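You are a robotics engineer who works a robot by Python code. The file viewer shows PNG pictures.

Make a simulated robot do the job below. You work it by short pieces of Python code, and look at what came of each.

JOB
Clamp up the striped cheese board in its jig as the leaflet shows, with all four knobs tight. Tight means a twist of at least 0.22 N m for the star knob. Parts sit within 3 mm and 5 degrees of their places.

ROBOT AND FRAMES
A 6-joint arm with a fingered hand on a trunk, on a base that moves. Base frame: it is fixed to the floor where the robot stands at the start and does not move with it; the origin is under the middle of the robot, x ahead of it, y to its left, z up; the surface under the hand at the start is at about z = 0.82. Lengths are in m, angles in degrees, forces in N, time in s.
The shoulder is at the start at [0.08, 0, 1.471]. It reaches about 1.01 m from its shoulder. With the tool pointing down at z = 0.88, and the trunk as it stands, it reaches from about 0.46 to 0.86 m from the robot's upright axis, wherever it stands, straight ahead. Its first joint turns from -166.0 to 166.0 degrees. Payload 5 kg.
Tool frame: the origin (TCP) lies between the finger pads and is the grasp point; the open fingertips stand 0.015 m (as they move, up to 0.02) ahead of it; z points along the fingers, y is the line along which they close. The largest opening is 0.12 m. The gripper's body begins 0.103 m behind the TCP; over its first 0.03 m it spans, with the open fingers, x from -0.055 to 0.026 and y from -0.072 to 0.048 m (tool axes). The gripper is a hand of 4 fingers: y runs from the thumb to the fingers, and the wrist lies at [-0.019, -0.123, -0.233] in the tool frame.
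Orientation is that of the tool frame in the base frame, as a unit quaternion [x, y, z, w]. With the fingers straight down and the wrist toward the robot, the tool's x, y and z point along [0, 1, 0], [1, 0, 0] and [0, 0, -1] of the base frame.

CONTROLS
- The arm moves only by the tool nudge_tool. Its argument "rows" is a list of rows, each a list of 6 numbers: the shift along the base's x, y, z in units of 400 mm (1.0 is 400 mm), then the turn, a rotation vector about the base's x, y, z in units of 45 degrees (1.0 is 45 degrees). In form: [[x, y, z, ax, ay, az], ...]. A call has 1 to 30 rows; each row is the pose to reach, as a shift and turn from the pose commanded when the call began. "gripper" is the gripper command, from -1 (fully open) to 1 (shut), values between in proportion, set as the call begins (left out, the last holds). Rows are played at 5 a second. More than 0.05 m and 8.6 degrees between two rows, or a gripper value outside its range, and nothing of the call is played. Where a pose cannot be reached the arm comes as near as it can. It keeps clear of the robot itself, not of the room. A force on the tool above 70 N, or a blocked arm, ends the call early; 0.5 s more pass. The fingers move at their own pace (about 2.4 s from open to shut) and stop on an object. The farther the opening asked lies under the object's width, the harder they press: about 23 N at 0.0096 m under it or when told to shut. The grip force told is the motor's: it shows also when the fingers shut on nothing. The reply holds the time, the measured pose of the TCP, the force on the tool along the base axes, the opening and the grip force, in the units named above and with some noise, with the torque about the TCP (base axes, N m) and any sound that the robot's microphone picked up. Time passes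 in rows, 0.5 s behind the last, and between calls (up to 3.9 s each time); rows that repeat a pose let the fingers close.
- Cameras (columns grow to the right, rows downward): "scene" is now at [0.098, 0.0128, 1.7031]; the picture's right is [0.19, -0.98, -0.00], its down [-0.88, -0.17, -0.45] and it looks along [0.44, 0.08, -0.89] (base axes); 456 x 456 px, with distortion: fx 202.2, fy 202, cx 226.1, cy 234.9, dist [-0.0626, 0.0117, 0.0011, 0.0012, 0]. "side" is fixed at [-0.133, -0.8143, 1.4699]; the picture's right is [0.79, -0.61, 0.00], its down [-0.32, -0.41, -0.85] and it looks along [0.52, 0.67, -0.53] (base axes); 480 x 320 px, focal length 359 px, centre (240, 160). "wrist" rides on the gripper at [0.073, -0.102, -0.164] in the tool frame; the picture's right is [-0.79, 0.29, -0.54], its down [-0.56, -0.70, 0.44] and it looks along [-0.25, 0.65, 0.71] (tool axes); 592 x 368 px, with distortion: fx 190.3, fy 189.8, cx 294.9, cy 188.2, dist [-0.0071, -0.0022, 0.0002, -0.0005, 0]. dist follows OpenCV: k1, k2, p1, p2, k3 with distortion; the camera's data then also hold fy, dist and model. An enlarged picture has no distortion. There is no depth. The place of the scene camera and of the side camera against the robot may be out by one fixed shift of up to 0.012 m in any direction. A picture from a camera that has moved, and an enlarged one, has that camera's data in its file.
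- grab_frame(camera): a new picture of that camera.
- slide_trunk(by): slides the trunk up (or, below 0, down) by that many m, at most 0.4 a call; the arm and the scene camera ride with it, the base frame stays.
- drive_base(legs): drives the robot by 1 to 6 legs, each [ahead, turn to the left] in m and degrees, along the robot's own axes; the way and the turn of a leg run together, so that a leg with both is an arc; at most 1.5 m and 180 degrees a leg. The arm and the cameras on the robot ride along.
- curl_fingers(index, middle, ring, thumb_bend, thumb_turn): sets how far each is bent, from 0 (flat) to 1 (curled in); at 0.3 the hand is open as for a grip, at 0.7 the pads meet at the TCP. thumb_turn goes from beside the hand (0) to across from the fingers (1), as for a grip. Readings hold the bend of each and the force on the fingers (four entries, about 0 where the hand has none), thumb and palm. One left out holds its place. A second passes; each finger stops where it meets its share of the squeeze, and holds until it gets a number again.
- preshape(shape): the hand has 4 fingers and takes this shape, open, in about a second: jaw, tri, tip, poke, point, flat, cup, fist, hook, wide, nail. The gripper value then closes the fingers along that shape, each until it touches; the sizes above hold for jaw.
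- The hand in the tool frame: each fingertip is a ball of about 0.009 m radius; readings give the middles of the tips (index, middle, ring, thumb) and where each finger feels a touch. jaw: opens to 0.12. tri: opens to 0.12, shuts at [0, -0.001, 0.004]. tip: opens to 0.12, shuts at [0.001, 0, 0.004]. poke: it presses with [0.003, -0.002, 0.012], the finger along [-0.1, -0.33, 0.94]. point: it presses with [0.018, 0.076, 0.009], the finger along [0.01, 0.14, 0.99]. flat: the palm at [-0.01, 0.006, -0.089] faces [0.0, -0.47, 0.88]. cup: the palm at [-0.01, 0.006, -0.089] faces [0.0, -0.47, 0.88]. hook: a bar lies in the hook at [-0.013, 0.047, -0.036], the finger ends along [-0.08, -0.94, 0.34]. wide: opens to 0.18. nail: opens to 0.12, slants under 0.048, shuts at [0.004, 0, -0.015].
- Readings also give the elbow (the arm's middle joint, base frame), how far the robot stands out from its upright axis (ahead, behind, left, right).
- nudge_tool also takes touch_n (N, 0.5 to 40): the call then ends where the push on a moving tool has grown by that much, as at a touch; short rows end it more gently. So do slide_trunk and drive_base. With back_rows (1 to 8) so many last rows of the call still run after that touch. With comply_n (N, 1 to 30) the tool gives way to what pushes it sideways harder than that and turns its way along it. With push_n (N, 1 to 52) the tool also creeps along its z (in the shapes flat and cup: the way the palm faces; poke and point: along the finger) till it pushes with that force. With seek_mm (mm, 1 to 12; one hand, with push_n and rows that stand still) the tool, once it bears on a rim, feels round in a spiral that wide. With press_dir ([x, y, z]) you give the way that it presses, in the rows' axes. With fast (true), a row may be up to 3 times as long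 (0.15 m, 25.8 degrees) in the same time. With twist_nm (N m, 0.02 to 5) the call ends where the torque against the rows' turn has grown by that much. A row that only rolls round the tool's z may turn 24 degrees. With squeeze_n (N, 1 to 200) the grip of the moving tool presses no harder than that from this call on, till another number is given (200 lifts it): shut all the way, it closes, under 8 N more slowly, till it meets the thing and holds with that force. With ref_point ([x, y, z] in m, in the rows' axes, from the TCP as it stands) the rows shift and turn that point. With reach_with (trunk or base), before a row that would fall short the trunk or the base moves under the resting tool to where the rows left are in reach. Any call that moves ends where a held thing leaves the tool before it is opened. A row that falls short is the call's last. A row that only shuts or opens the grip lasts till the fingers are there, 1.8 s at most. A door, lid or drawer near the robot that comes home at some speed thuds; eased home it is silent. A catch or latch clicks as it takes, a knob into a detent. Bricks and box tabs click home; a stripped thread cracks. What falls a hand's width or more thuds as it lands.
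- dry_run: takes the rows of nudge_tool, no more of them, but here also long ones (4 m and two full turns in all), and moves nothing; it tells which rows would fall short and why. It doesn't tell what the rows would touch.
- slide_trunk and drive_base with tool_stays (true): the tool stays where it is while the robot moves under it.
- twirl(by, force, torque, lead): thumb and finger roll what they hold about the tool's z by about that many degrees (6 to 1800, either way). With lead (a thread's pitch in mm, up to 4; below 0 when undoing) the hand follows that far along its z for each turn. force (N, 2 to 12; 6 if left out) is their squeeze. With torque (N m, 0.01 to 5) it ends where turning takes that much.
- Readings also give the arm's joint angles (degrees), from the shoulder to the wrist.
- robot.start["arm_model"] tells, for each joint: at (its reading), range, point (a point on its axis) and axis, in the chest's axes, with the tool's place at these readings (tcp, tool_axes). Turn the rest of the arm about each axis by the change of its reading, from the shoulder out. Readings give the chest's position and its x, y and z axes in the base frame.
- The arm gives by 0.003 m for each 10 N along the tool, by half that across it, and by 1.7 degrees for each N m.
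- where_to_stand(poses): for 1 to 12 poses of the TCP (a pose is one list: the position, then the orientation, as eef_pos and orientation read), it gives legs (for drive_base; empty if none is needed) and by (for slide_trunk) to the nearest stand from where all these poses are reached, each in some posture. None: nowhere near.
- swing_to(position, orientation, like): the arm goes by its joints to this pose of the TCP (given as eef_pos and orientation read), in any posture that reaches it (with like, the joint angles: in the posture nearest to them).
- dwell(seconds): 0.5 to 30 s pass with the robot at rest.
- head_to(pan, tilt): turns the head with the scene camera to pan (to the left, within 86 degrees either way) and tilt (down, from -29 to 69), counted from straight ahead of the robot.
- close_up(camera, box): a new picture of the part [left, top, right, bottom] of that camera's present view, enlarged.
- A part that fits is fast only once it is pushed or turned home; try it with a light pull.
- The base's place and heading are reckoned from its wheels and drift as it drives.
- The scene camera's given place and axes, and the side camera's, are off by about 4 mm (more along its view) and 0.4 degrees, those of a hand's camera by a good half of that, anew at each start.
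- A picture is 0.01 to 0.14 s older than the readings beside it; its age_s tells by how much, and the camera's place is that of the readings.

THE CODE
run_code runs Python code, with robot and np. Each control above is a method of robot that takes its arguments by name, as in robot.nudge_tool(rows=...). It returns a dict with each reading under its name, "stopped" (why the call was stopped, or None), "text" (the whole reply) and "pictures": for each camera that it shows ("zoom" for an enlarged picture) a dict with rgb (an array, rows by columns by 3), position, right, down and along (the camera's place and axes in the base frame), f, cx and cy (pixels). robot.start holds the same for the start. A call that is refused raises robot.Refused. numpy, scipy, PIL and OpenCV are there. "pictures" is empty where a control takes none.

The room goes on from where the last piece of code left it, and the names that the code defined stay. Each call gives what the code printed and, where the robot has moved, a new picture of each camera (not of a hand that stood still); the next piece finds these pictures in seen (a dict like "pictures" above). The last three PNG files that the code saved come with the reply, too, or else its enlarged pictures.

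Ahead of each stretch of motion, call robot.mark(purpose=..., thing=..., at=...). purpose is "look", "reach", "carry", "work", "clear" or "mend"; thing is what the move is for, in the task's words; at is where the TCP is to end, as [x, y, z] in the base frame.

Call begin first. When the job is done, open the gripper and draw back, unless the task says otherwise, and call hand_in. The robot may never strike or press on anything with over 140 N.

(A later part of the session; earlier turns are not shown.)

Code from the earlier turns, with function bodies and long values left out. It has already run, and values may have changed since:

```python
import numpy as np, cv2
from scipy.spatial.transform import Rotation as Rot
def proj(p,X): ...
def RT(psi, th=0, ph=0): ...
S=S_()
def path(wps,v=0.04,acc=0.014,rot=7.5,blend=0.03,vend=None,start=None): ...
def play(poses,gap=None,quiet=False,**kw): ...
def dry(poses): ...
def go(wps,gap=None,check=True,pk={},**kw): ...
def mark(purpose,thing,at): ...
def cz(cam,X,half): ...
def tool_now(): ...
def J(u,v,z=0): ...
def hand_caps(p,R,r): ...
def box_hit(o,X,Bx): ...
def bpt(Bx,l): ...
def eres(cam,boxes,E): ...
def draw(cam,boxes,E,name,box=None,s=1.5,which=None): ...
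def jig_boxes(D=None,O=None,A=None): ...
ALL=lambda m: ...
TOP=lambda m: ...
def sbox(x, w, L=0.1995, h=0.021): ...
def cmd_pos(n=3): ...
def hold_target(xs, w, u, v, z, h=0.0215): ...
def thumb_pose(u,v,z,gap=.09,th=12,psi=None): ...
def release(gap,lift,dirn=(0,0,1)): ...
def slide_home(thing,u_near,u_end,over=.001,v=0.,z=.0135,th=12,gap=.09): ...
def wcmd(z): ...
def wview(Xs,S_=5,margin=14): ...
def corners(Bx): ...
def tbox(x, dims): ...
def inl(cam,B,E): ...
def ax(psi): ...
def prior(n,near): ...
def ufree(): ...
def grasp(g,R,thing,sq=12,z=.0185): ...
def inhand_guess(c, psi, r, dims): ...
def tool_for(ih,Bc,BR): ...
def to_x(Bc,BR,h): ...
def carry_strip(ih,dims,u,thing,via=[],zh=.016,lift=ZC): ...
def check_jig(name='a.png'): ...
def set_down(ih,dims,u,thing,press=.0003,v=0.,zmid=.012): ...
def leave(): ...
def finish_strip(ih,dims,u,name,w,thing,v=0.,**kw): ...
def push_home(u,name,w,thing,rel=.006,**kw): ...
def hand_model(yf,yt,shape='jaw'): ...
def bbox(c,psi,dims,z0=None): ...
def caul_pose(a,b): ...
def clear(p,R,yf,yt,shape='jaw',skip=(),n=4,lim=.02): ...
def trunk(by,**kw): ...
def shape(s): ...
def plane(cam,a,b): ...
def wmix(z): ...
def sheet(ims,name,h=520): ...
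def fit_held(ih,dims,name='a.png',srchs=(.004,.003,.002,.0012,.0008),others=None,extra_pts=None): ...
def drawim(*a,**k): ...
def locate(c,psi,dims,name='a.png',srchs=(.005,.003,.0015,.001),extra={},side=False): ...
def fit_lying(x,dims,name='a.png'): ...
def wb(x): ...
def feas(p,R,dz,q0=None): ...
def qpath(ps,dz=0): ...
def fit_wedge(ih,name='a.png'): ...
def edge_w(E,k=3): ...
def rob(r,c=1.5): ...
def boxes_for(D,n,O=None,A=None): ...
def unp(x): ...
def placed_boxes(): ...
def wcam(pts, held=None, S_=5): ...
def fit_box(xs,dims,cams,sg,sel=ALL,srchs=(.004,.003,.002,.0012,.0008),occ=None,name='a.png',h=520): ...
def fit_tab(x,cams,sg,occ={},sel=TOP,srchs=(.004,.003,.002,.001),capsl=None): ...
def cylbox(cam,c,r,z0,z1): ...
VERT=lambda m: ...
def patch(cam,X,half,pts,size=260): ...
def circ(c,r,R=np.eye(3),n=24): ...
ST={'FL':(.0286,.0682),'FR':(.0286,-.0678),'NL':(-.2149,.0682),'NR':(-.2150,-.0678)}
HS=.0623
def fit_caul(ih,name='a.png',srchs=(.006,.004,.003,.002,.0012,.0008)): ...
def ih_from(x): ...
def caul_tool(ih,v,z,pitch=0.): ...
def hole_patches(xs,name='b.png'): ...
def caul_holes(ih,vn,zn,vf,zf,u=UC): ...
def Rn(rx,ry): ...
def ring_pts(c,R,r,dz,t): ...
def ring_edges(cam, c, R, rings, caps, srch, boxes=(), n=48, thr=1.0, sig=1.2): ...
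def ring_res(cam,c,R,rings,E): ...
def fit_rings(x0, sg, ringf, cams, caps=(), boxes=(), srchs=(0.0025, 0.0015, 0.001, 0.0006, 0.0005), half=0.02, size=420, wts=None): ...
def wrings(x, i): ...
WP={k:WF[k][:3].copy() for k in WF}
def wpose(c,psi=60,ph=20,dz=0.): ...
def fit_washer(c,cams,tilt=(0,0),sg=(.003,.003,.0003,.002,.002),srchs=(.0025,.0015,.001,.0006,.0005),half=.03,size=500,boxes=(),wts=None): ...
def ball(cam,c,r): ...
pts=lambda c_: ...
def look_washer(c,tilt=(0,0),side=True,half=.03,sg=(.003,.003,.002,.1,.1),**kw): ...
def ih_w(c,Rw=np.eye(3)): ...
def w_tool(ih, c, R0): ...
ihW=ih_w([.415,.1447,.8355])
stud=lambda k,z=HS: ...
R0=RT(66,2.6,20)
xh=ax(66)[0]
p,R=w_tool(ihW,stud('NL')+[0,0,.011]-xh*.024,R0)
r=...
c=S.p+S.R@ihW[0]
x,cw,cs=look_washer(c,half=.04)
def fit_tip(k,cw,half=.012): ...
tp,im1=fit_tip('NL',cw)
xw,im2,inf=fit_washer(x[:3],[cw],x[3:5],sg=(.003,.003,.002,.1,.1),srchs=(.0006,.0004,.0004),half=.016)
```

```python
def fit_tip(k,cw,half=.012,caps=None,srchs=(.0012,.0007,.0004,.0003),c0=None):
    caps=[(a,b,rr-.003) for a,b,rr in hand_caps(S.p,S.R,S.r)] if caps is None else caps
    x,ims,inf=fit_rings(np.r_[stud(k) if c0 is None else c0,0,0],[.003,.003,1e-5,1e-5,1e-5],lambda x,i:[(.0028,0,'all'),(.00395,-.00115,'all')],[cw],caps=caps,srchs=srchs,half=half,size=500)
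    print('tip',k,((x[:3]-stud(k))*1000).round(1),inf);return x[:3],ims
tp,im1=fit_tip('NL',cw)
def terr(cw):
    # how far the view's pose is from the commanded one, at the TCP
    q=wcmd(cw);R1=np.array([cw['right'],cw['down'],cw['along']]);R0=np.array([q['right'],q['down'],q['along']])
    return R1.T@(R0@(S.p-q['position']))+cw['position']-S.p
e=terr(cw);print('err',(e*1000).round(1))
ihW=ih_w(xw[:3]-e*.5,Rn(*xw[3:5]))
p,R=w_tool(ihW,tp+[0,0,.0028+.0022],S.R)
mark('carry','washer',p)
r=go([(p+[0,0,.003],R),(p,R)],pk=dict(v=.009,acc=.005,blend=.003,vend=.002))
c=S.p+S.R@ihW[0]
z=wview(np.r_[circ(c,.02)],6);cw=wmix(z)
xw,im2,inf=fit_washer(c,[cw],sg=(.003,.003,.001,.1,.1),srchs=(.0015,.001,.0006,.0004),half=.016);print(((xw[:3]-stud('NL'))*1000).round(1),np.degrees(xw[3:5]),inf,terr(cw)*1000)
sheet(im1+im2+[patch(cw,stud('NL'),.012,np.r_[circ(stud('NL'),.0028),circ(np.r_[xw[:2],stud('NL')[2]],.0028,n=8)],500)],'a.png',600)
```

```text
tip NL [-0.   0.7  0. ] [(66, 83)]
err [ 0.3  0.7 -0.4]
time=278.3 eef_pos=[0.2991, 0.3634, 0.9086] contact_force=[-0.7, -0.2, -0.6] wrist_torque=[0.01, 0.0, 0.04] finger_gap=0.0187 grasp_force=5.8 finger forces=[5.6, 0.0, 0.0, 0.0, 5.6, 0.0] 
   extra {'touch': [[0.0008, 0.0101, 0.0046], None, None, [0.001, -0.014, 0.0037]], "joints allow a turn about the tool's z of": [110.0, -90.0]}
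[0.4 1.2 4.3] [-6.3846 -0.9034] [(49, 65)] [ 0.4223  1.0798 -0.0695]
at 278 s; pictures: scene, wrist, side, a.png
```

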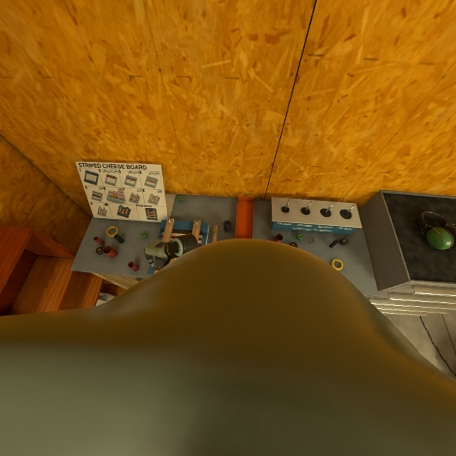

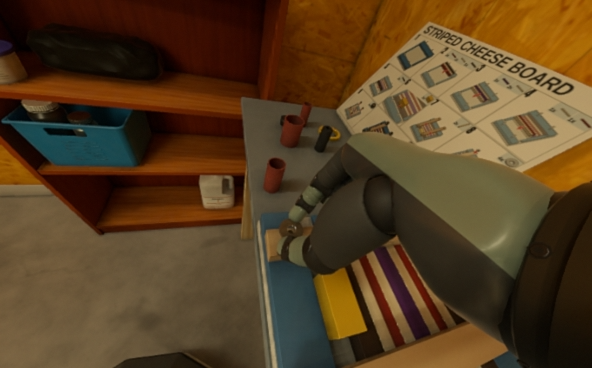

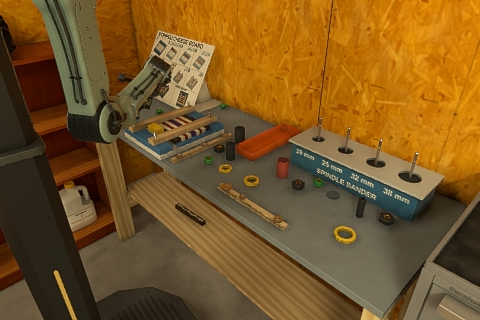

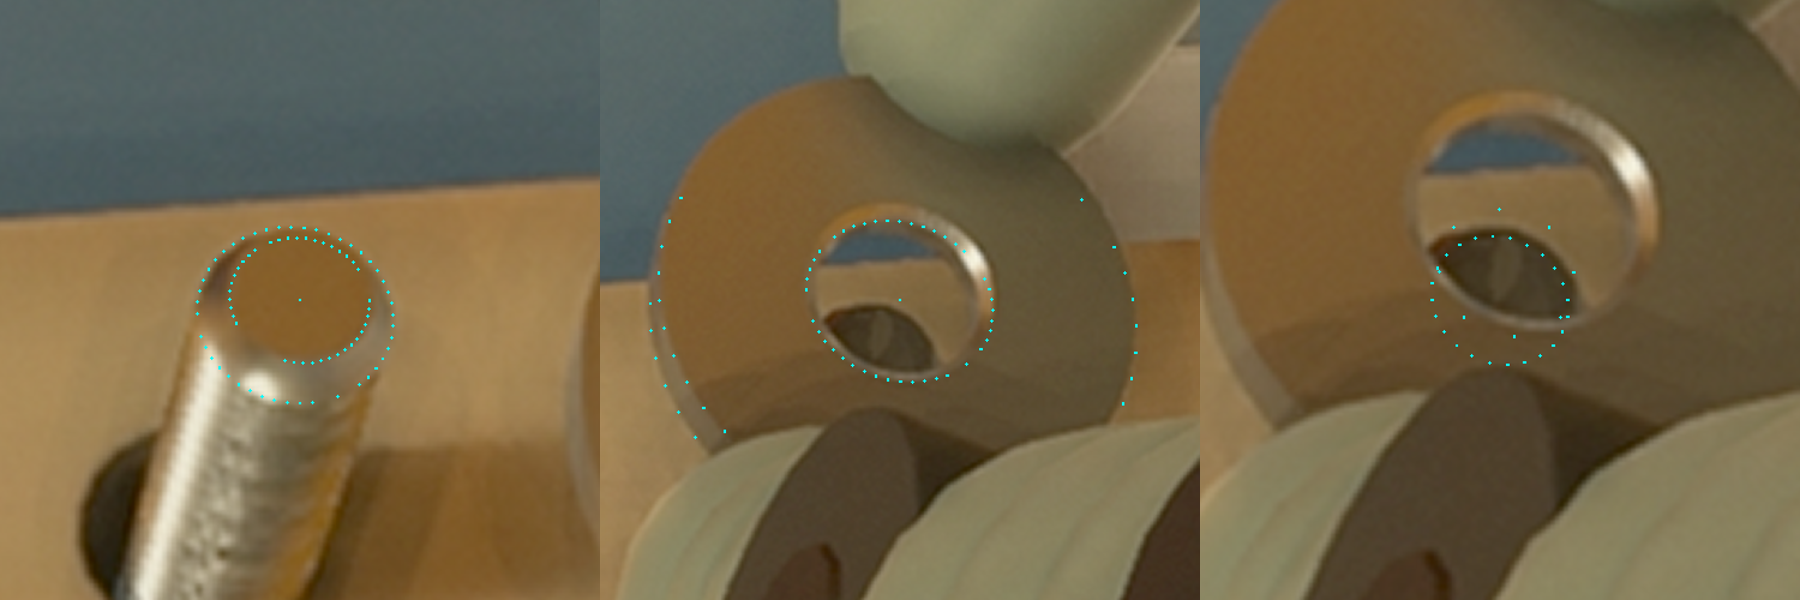

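```python
def cam_pose(cw):
    q=wcmd(cw);R1=np.array([cw['right'],cw['down'],cw['along']]);R0=np.array([q['right'],q['down'],q['along']]);M=R1.T@R0
    return S.p+terr(cw),M@S.R
pm,Rm=cam_pose(cw)
ihT=(ihW[0]-S.R.T@(e*.5),ihW[1])
c=pm+Rm@ihT[0];n=Rm@ihT[1]
xw,im2,inf=fit_washer(c,[cw],(-n[1],n[0]),sg=(.001,.001,.0005,.02,.02),srchs=(.0006,.0004,.0003),half=.016);print(((xw[:3]-stud('NL'))*1000).round(1),np.degrees(xw[3:5]),inf)
sheet(im2+[patch(cw,stud('NL'),.012,np.r_[circ(np.r_[xw[:2],stud('NL')[2]-.00115],.00395,n=36)],500)],'a.png',600)
```

```text
[0.3 1.5 5.2] [-0.8947 -0.2267] [(64, 77)]
at 278 s; pictures: a.png
```

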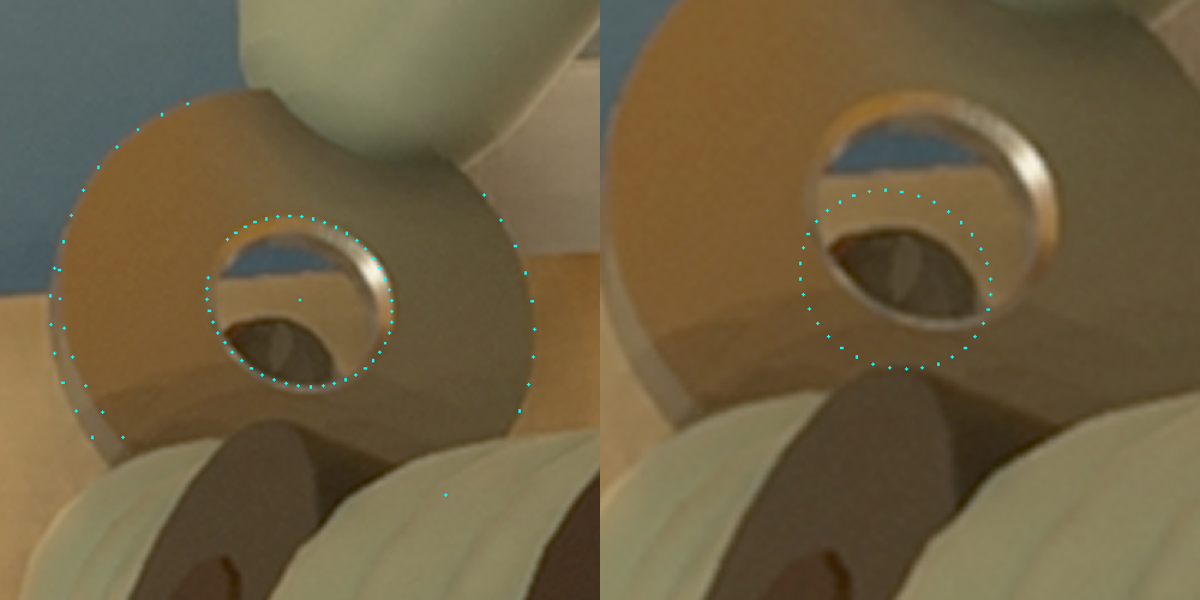

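```python
p1=S.p+[-.0003,-.0014,-.0008];p2=p1+[0,0,-.0125]
mark('carry','washer',p2)
r=play([(p1,S.R)]+path([(p2,)],v=.003,acc=.0015,start=(p1,S.R)),touch_n=2.5)
if r['stopped']:S.p=cmd_pos()
def see_washer(k,ihT,half=.02,extra=()):
    c=S.p+S.R@ihT[0];cw=wmix(wview(circ(c,.025),6));pm,Rm=cam_pose(cw);c=pm+Rm@ihT[0];n=Rm@ihT[1]
    xw,im2,inf=fit_washer(c,[cw],(-n[1],n[0]),sg=(.001,.001,.0005,.03,.03),srchs=(.0008,.0006,.0004,.0003),half=half)
    print('washer-stud',((xw[:3]-stud(k))*1000).round(1),'tilt',np.degrees(xw[3:5]).round(1),inf)
    sheet(im2+[patch(cw,stud(k),.012,np.r_[circ(np.r_[xw[:2],stud(k)[2]-.00115],.00395,n=36)],500)]+list(extra),'a.png',600)
    return xw,cw
xw,cw=see_washer('NL',ihT)
```

```text
time=280.0 eef_pos=[0.2974, 0.3603, 0.8969] contact_force=[0.9, 1.7, 0.5] wrist_torque=[0.01, 0.01, -0.01] finger_gap=0.0186 grasp_force=6.3 finger forces=[6.7, 0.0, 0.0, 0.0, 5.2, 0.0] 
   extra {'touch': [[0.0006, 0.0102, 0.0052], None, None, [0.0004, -0.014, 0.0041]], "joints allow a turn about the tool's z of": [110.0, -100.0]}
washer-stud [-0.7  0.1 -7.4] tilt [ 0.3 -0.9] [(59, 66)]
at 280 s; pictures: scene, wrist, side, a.png
```

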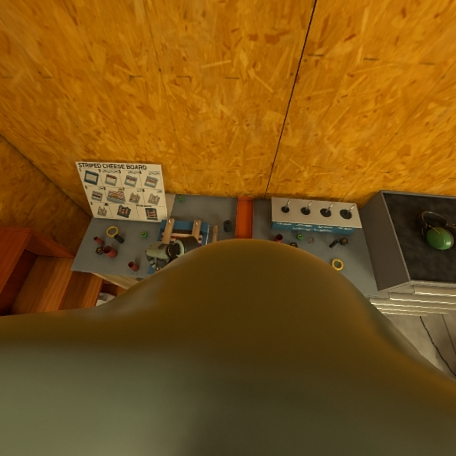

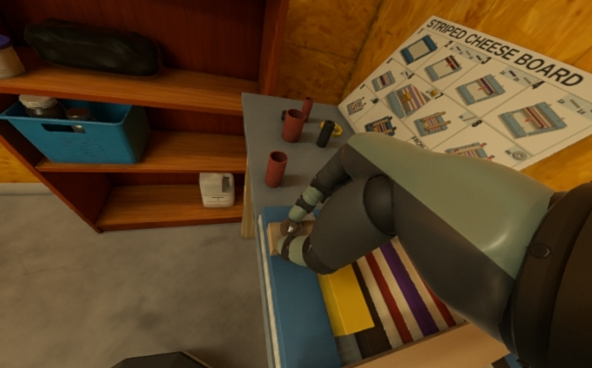

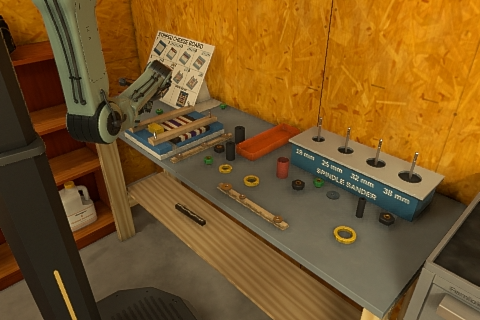

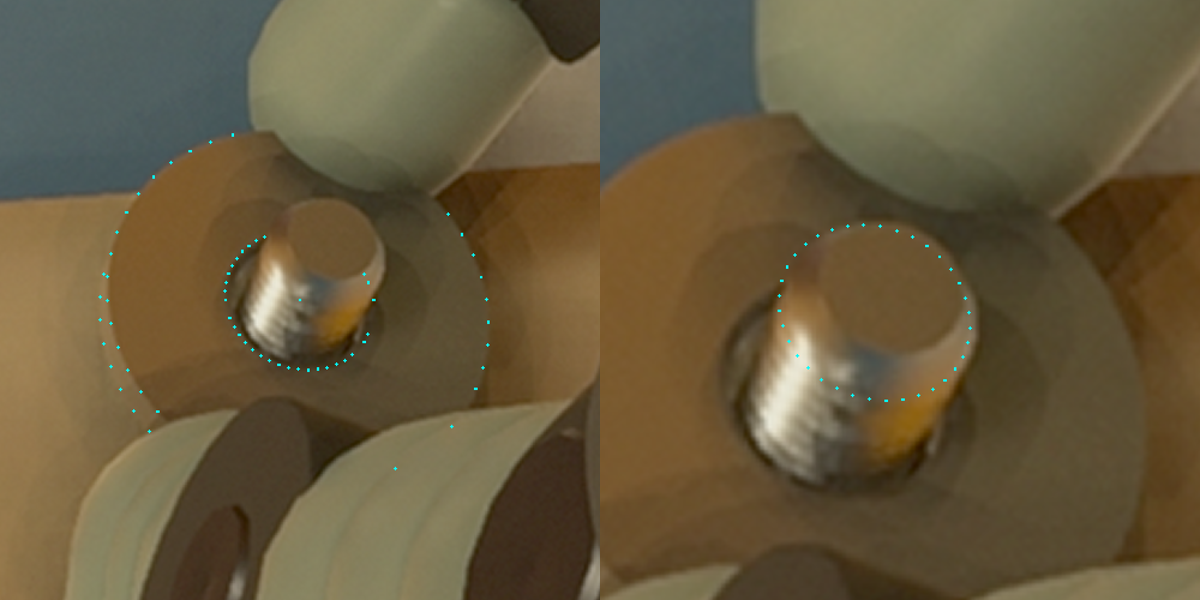

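```python
def to_washer(k,via,psi=60,ph=20):
    p,R=wpose(WP[k],psi,ph,dz=.03)
    up=S.p+[0,0,.022]
    wps=[(up,S.R)]+[(v_,None) for v_ in via[:-1]]+[(via[-1],R),(p,R)]
    ps=[(S.p,S.R)]+path(wps,v=.03,acc=.008,blend=.015,vend=.006)
    t=dry(ps);assert 'every row' in t,t
    print('min clear',min([(clear(p_,R_,.027,-.029,'tip',n=1) or [(99,)])[0] for p_,R_ in ps[3:]]))
    mark('reach','washer',p)
    r=play(ps,gap=.037)
    z=wview(np.r_[circ(WP[k],.03),circ(S.p,.02)],6);cw=wmix(z)
    x,ims,inf=fit_washer(WP[k],[cw]);print(x[:3],(x[:3]-WP[k])*1000,inf,terr(cw)*1000)
    sheet(ims+[patch(cz('side',J(-.09,0,.04),55),J(-.09,0,.04),.17,np.zeros((1,3)),700)],'a.png',700)
    return x,cw
x,cw=to_washer('w1',[[.335,.31,.925],[.349,.165,.922],[.349,.138,.905]])
```

```text
min clear (13.9, 'nf', 'index')
time=284.4 eef_pos=[0.3484, 0.1369, 0.8692] contact_force=[0.4, 0.5, -0.2] wrist_torque=[-0.01, 0.0, 0.0] finger_gap=0.0376 grasp_force=0.1 finger forces=[0.1, 0.0, 0.0, 0.1, 0.1, 0.1] 
   extra {"joints allow a turn about the tool's z of": [10.0, -50.0]}
[0.3473 0.1395 0.8355] [0.7877 1.2517 0.0372] [(54, 62)] [-0.1281 -0.4632  0.3795]
at 284 s; pictures: scene, wrist, side, a.png
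```

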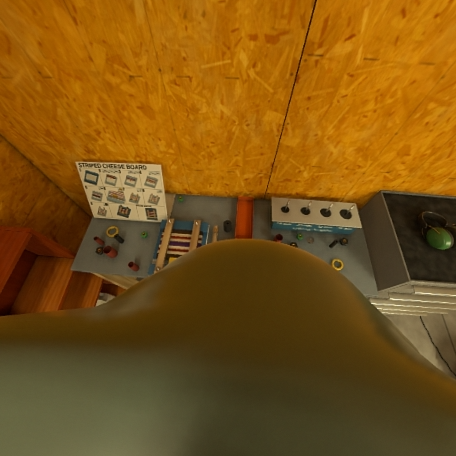

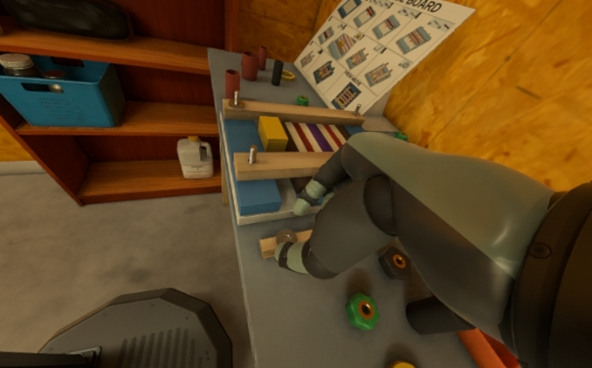

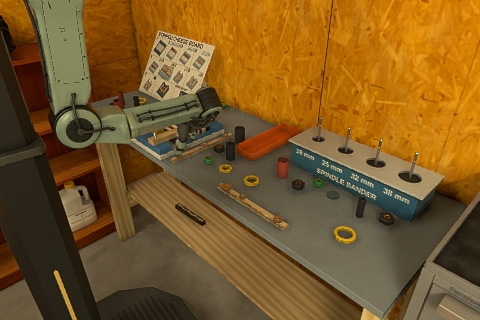

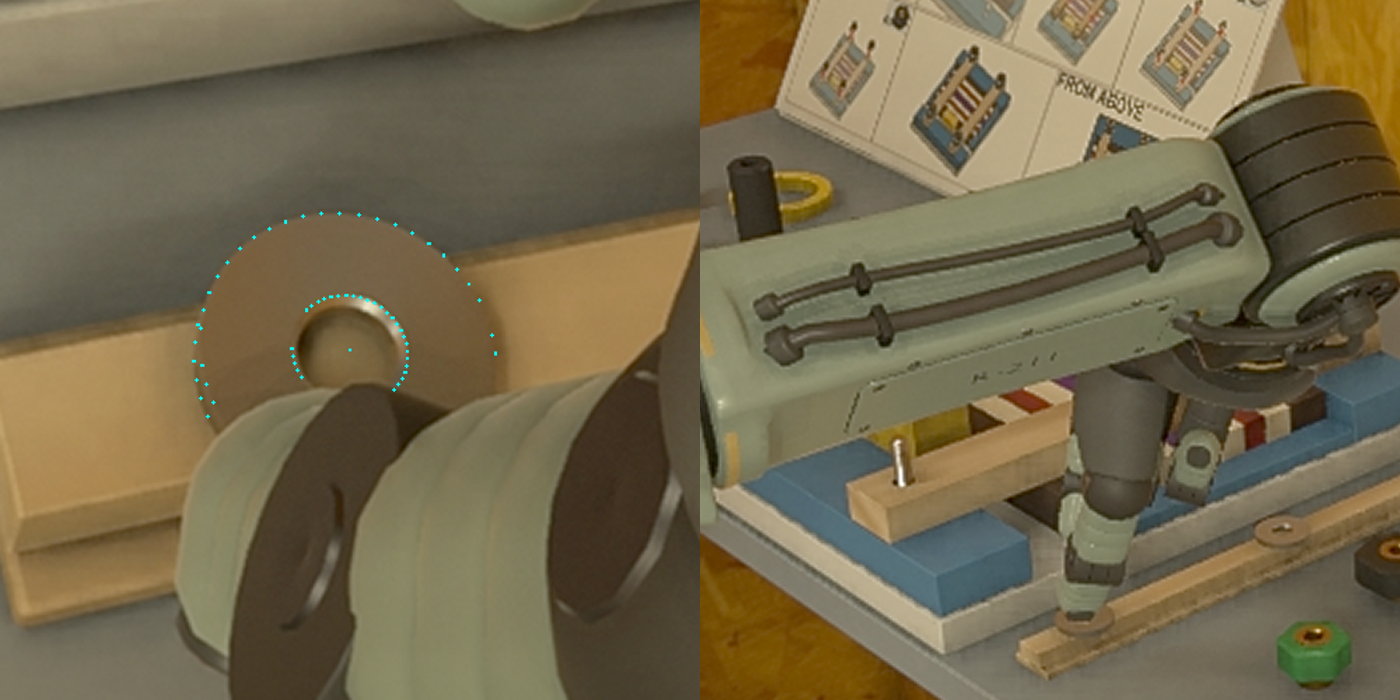

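```python
def pinch_washer(k,x,psi=60,ph=20):
    c=(x[:3]*2+WP[k])/3
    p,R=wpose(c,psi,ph,dz=-.0005);p=p+R[:,1]*.0005
    mark('reach','washer',p)
    r=go([(p,R)],pk=dict(v=.009,acc=.005,vend=.002))
    assert not r['stopped'] and np.linalg.norm(r['contact_force'])<2.5 and max(r['finger forces'])<1
    r=play([(S.p,S.R)],gap=0.,squeeze_n=6)
    print(r['fingertips'],r.get('touch'))
    ih0=(np.array([.001,-.0018,.0036]),S.R.T@[0,0,1.])
    cw=wmix(wview(circ(c,.028),6));pm,Rm=cam_pose(cw);c=pm+Rm@ih0[0]
    xw,ims,inf=fit_washer(c,[cw],sg=(.002,.002,.0007,.03,.03),half=.022)
    ih=(Rm.T@(xw[:3]-pm),Rm.T@Rn(*xw[3:5])[:,2]);print('washer',xw[:3],np.degrees(xw[3:5]).round(1),inf,'in hand',ih[0]*1000)
    return ih,ims
cz_=wmix(wview(circ(stud('NL',.045),.03),6));imL=patch(cz_,stud('NL',.045),.03,circ(stud('NL',.0411),.013),500)
ihT,ims=pinch_washer('w1',x)
sheet([imL]+ims,'a.png',600)
```

```text
time=285.9 eef_pos=[0.3496, 0.138, 0.8378] contact_force=[0.6, 0.3, 1.6] wrist_torque=[0.01, 0.0, 0.01] finger_gap=0.0376 grasp_force=0.2 finger forces=[0.0, 0.0, 0.0, 0.0, 0.7, 0.1] 
   extra {'touch': [None, None, None, [-0.0072, -0.0314, 0.0156]], "joints allow a turn about the tool's z of": [10.0, -60.0]}
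time=287.4 eef_pos=[0.3493, 0.1379, 0.8377] contact_force=[-0.3, -0.2, -0.4] wrist_torque=[0.0, -0.01, -0.02] finger_gap=0.0234 grasp_force=6.2 finger forces=[4.8, 0.0, 0.1, 0.1, 4.8, 0.0] 
   extra {'mean force': [0.36, 0.08, -0.2], 'touch': [[0.0011, 0.0125, 0.0031], None, None, [0.0011, -0.0103, 0.0048]], "joints allow a turn about the tool's z of": [10.0, -60.0]}
[[0.0007, 0.0196, 0.0043], [-0.0112, -0.0043, -0.062], [-0.0327, -0.008, -0.0716], [0.0003, -0.0192, 0.0032]] [[0.0011, 0.0125, 0.0031], None, None, [0.0011, -0.0103, 0.0048]]
washer [0.347  0.1384 0.8351] [ 2.2 -1.1] [(24, 43)] in hand [ 0.8474 -0.7501  3.1437]
at 287 s; pictures: scene, wrist, side, a.png
```

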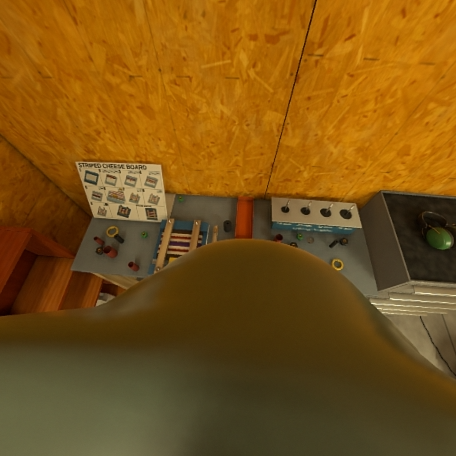

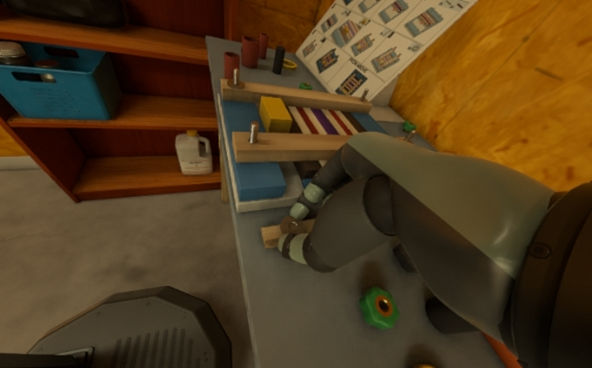

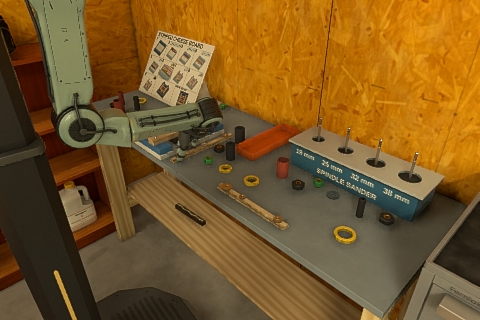

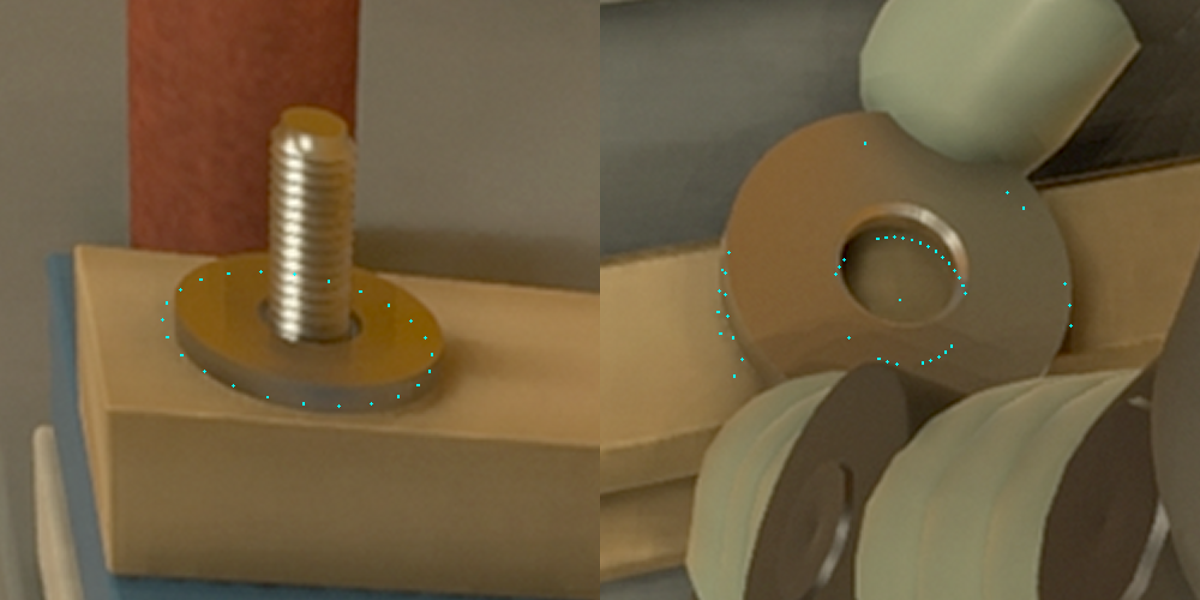

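```python
def inhand_washer(cw,ih0,half=.02):
    pm,Rm=cam_pose(cw);best=None;n=Rm@ih0[1]
    for dx,dy in((0,0),(0,.001),(0,-.001),(.001,0),(-.001,0),(0,.002),(0,-.002)):
        c=pm+Rm@(ih0[0]+[dx,dy,0])
        xw,ims,inf=fit_washer(c,[cw],(-n[1],n[0]),sg=(.002,.002,.0007,.04,.04),srchs=(.0009,.0006,.0004,.0003),half=half)
        if best is None or inf[0][0]>best[2][0][0]:best=(xw,ims,inf)
    xw,ims,inf=best;ih=(Rm.T@(xw[:3]-pm),Rm.T@Rn(*xw[3:5])[:,2])
    print('washer',xw[:3].round(4),'tilt',np.degrees(xw[3:5]).round(1),inf,'in hand',(ih[0]*1000).round(1));return ih,xw,ims
def tmid(): return np.mean([S.r['touch'][0],S.r['touch'][3]],0)
def carry_washer(k,ih,psi,ph,via):
    R0=RT(psi,2.6,ph);xh=ax(psi)[0]
    p,R=w_tool(ih,stud(k)+[0,0,.011]-xh*.022,R0)
    wps=[(S.p+[0,-.001,.03],S.R)]+[(v_,None) for v_ in via[:-1]]+[(via[-1],R),(p,R)]
    ps=path(wps,v=.03,acc=.007,rot=6,blend=.015,vend=.006);t=dry(ps);assert 'every row' in t,t
    print('min clear',min([(clear(p_,R_,.021,-.021,'tip',n=1,skip=('rib',)) or [(99,)])[0] for p_,R_ in ps[2:]]))
    mark('carry','washer',p);r=play(ps)
    c=S.p+S.R@ih[0];cw=wmix(wview(np.r_[circ(c,.025),circ(stud(k),.012)],6))
    ih,xw,im2=inhand_washer(cw,ih);tp,im1=fit_tip(k,cw);sheet(im1+im2,'a.png',600);print('err',terr(cw)*1000)
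    return ih,tp,cw
cw=wmix(wview(circ(S.p,.028),6))
ihT,xw,ims=inhand_washer(cw,(tmid()-[0,0,.001],S.R.T@[0,0,1.]))
ihT,tp,cw=carry_washer('NR',ihT,84,20,[[.35,.145,.905],[.342,.20,.921]])
```

```text
washer [0.3473 0.1407 0.8364] tilt [0.6 0.3] [(62, 73)] in hand [2.  1.5 2.4]
min clear (15.8, 'sNR', 'index')
time=290.1 eef_pos=[0.335, 0.2207, 0.9128] contact_force=[-0.3, 0.4, -0.1] wrist_torque=[-0.01, 0.02, -0.01] finger_gap=0.0234 grasp_force=6.0 finger forces=[4.7, 0.1, 0.0, 0.0, 4.7, 0.0] 
   extra {'touch': [[0.0014, 0.0129, 0.0045], None, None, [0.001, -0.0109, 0.0048]], "joints allow a turn about the tool's z of": [120.0, -30.0]}
washer [0.3313 0.2228 0.912 ] tilt [-0.3 -1.1] [(70, 75)] in hand [2.2 1.4 2.1]
tip NR [0.1 1.3 0. ] [(54, 67)]
err [ 0.2001 -0.3363 -0.036 ]
at 290 s; pictures: scene, wrist, side, a.png
```

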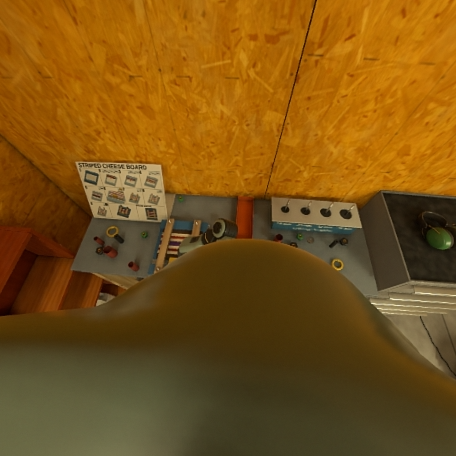

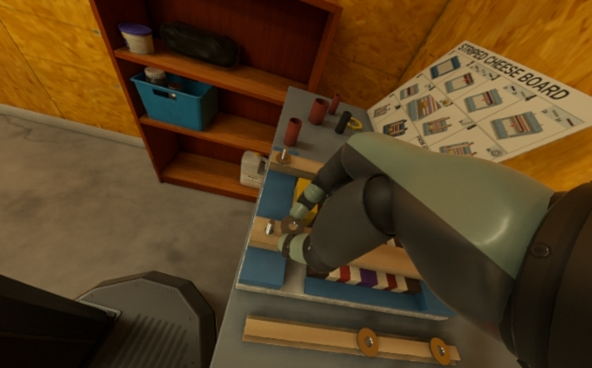

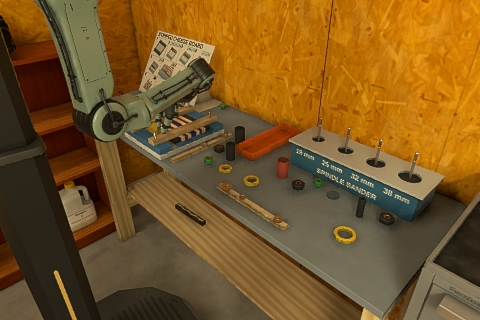

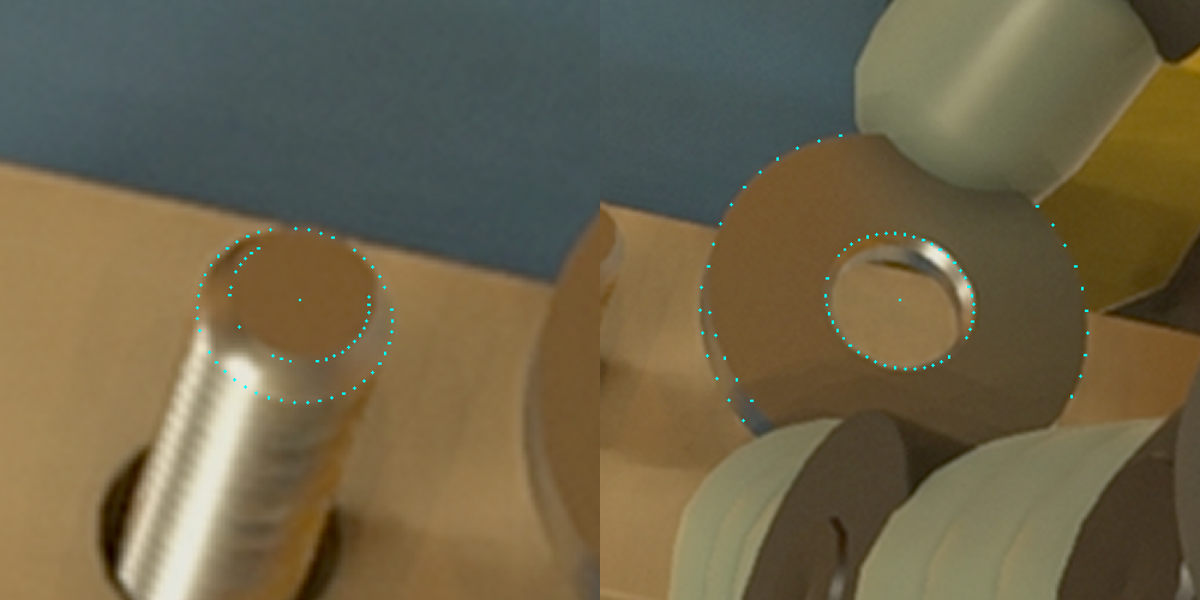

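```python
def over_stud(k,ih,tp,cw):
    pm,Rm=cam_pose(cw);c=pm+Rm@ih[0]
    p,R=w_tool(ih,tp+[0,0,.005]-(pm-S.p),S.R)
    mark('carry','washer',p)
    r=go([(p+[0,0,.003],R),(p,R)],pk=dict(v=.009,acc=.005,blend=.003,vend=.002))
    return see_washer(k,ih)
xw,cw=over_stud('NR',ihT,tp,cw)
def px_per_mm(cw,X,half=.012,size=600):
    k=half*cw['f']/((np.array(X)-cw['position'])@cw['along']);P=proj(cw,[X,X+[.001,0,0],X+[0,.001,0]]);return ((P[1:]-P[0])*size/2/k).T
print(px_per_mm(cw,stud('NR')))
```

```text
time=291.6 eef_pos=[0.3115, 0.2239, 0.9057] contact_force=[-0.3, -0.5, 0.5] wrist_torque=[0.0, -0.06, 0.04] finger_gap=0.0232 grasp_force=6.3 finger forces=[4.6, 0.0, 0.0, 0.0, 4.5, 0.1] 
   extra {'touch': [[0.0011, 0.0126, 0.0035], None, None, [0.0018, -0.0113, 0.0051]], "joints allow a turn about the tool's z of": [40.0, -30.0]}
washer-stud [-0.5  1.4  4.5] tilt [-1.7  0.2] [(68, 74)]
[[ 23.8733   4.8115]
 [  7.0658 -21.3247]]
at 292 s; pictures: scene, wrist, side, a.png
```

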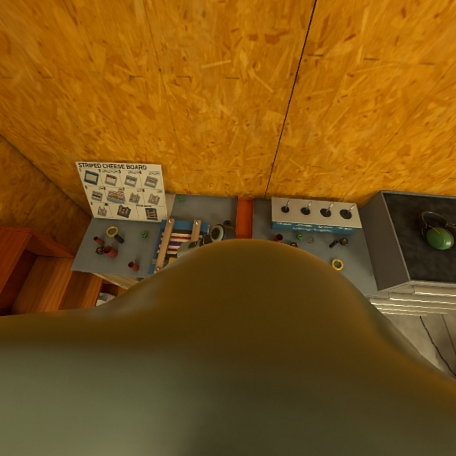

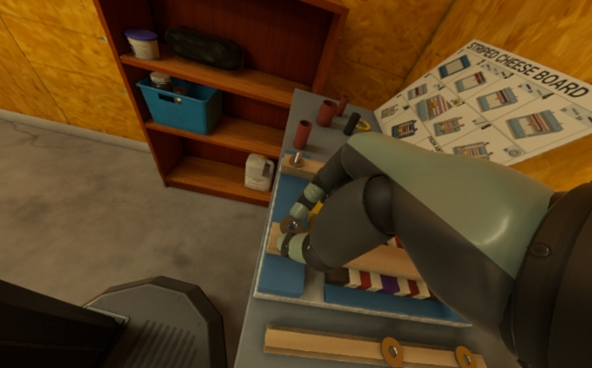

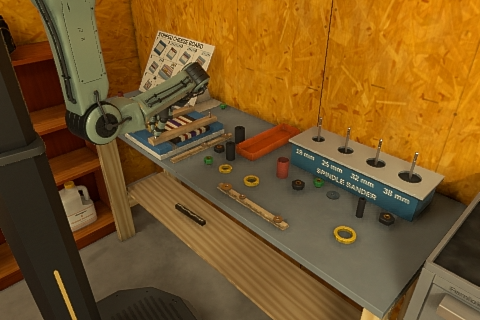

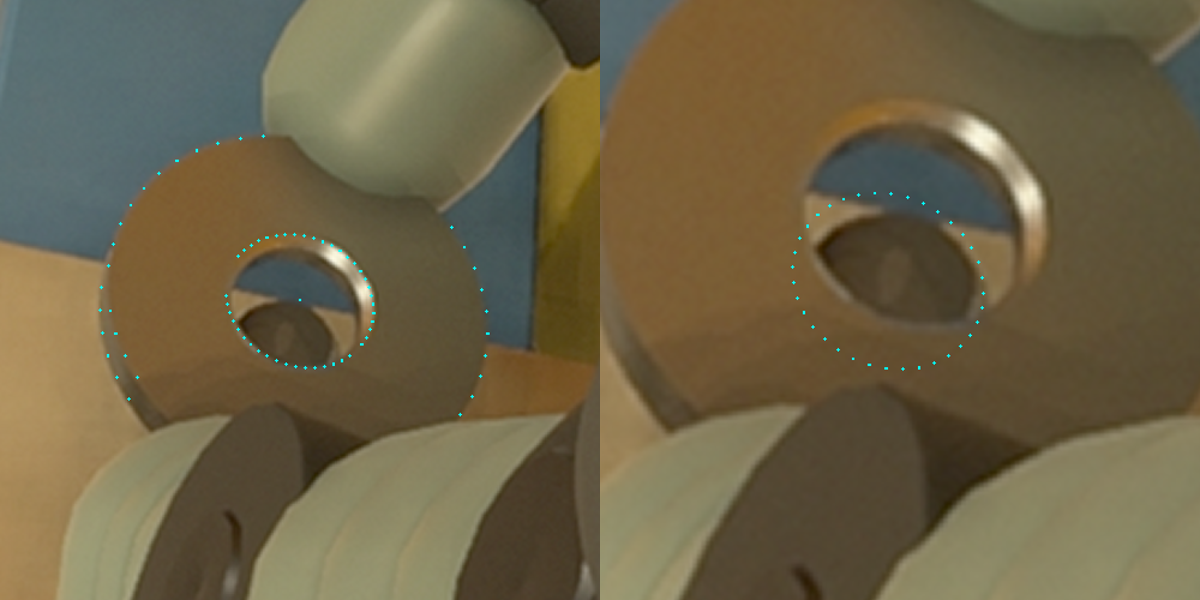

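```python
def feed_washer(k,ih,dxy,xw):
    h=xw[2]-stud(k)[2]
    p1=S.p+[dxy[0],dxy[1],-.0006];p2=S.p+[dxy[0],dxy[1],-h-.0082]
    mark('carry','washer',p2)
    r=play([(p1,S.R)]+path([(p2,)],v=.003,acc=.0015,start=(p1,S.R)),touch_n=2.5)
    if r['stopped']:S.p=cmd_pos()
    return see_washer(k,ih)
xw,cw=feed_washer('NR',ihT,(0,-.0004),xw)
```

```text
time=293.4 eef_pos=[0.3118, 0.2253, 0.8943] contact_force=[-0.1, 0.8, 0.1] wrist_torque=[-0.03, 0.0, -0.02] finger_gap=0.0209 grasp_force=5.9 finger forces=[4.8, 0.1, 0.1, 0.1, 4.9, 0.0] 
   extra {'touch': [[0.001, 0.0126, 0.0037], None, None, [0.0008, -0.0109, 0.0038]], "joints allow a turn about the tool's z of": [30.0, -40.0]}
washer-stud [-0.4  1.2 -8.1] tilt [ 0.2 -2.2] [(50, 68)]
at 293 s; pictures: scene, wrist, side, a.png
```

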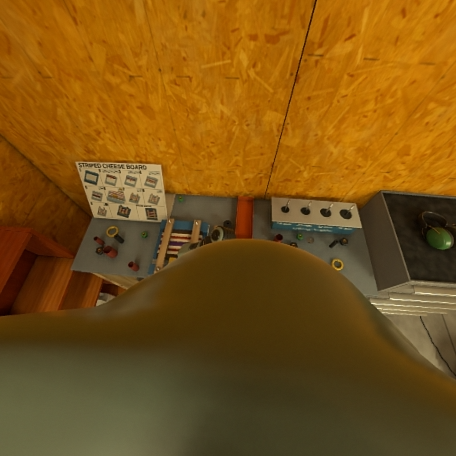

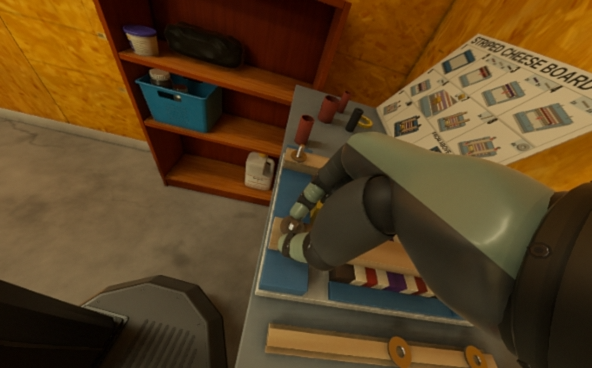

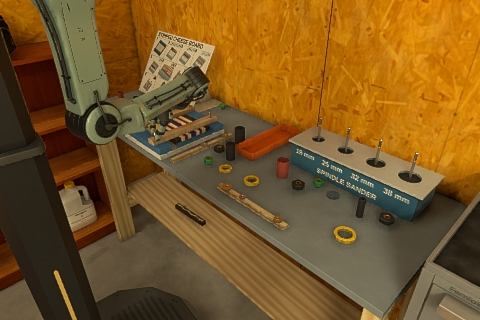

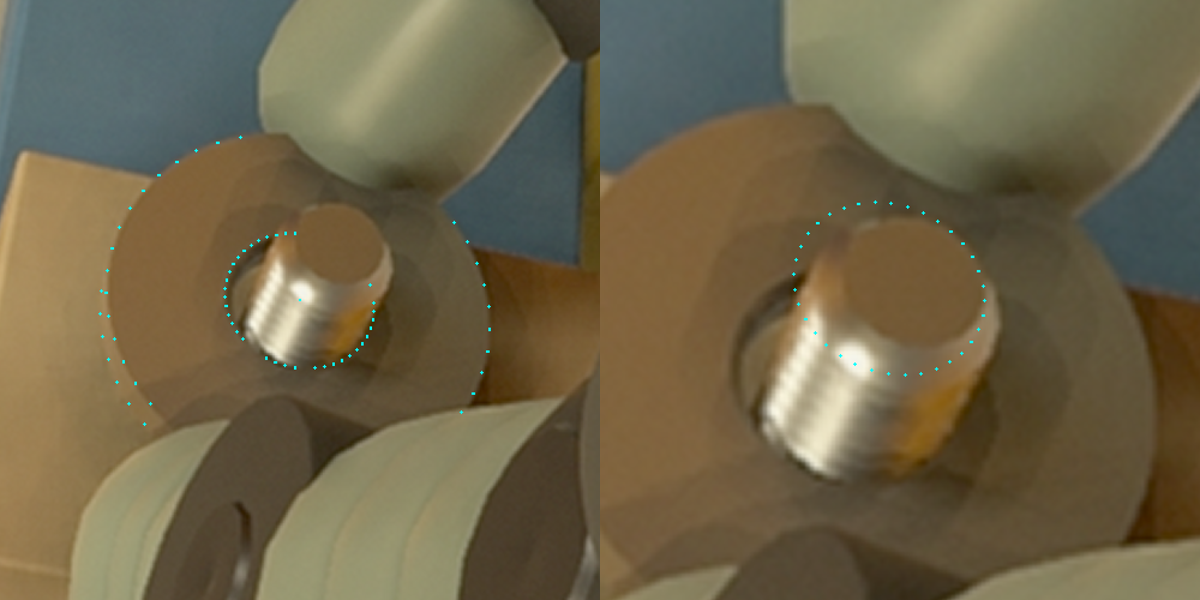

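```python
x,cw=to_washer('w3',[[.35,.205,.921],[.455,.15,.905]])
assert np.linalg.norm(x[:3]-WP['w3'])<.0025
cz_=wmix(wview(circ(stud('NR',.045),.03),6));imL=patch(cz_,stud('NR',.045),.03,circ(stud('NR',.0411),.013),500)
def pinch_washer(k,x,psi=60,ph=20):
    c=(x[:3]*2+WP[k])/3
    p,R=wpose(c,psi,ph,dz=0.)
    mark('reach','washer',p)
    r=go([(p,R)],pk=dict(v=.009,acc=.005,vend=.002))
    assert not r['stopped'] and np.linalg.norm(r['contact_force'])<2.5 and max(r['finger forces'])<1
    r=play([(S.p,S.R)],gap=0.,squeeze_n=6)
    print(r['fingertips'],r.get('touch'))
    cw=wmix(wview(circ(S.p,.028),6))
    ih,xw,ims=inhand_washer(cw,(tmid()+[.0005,.0005,-.0015],S.R.T@[0,0,1.]))
    return ih,ims
ihT,ims=pinch_washer('w3',x)
sheet([imL]+ims,'b.png',600)
```

```text
min clear (16.1, 'rr', 'index')
time=297.2 eef_pos=[0.4596, 0.1483, 0.8681] contact_force=[0.4, -0.1, 0.2] wrist_torque=[0.01, 0.02, 0.0] finger_gap=0.0363 grasp_force=0.0 finger forces=[0.1, 0.0, 0.0, 0.0, 0.0, 0.0] 
   extra {"joints allow a turn about the tool's z of": [140.0, -70.0]}
[0.4576 0.1502 0.8355] [0.0379 0.7152 0.0181] [(53, 60)] [ 0.5291  0.0978 -0.017 ]
time=298.8 eef_pos=[0.4598, 0.1484, 0.8382] contact_force=[-0.3, 0.3, -0.7] wrist_torque=[-0.04, 0.01, -0.01] finger_gap=0.0363 grasp_force=0.1 finger forces=[0.0, 0.1, 0.0, 0.0, 0.0, 0.0] 
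   extra {"joints allow a turn about the tool's z of": [150.0, -110.0]}
time=300.3 eef_pos=[0.4598, 0.1482, 0.8383] contact_force=[-0.6, 0.2, 0.1] wrist_torque=[0.01, 0.0, 0.03] finger_gap=0.0226 grasp_force=6.0 finger forces=[5.0, 0.0, 0.1, 0.0, 4.8, 0.1] 
   extra {'mean force': [0.21, -0.09, 0.15], 'touch': [[0.0004, 0.0142, 0.0034], None, None, [0.0014, -0.0105, 0.0037]], "joints allow a turn about the tool's z of": [150.0, -110.0]}
[[0.0013, 0.0214, 0.0052], [-0.011, -0.0056, -0.0627], [-0.034, -0.0096, -0.0715], [0.0, -0.0179, 0.0024]] [[0.0004, 0.0142, 0.0034], None, None, [0.0014, -0.0105, 0.0037]]
washer [0.4582 0.152  0.8372] tilt [-0.6  1.7] [(68, 75)] in hand [1.7 1.9 1.9]
at 300 s; pictures: scene, wrist, side, a.png, b.png
```

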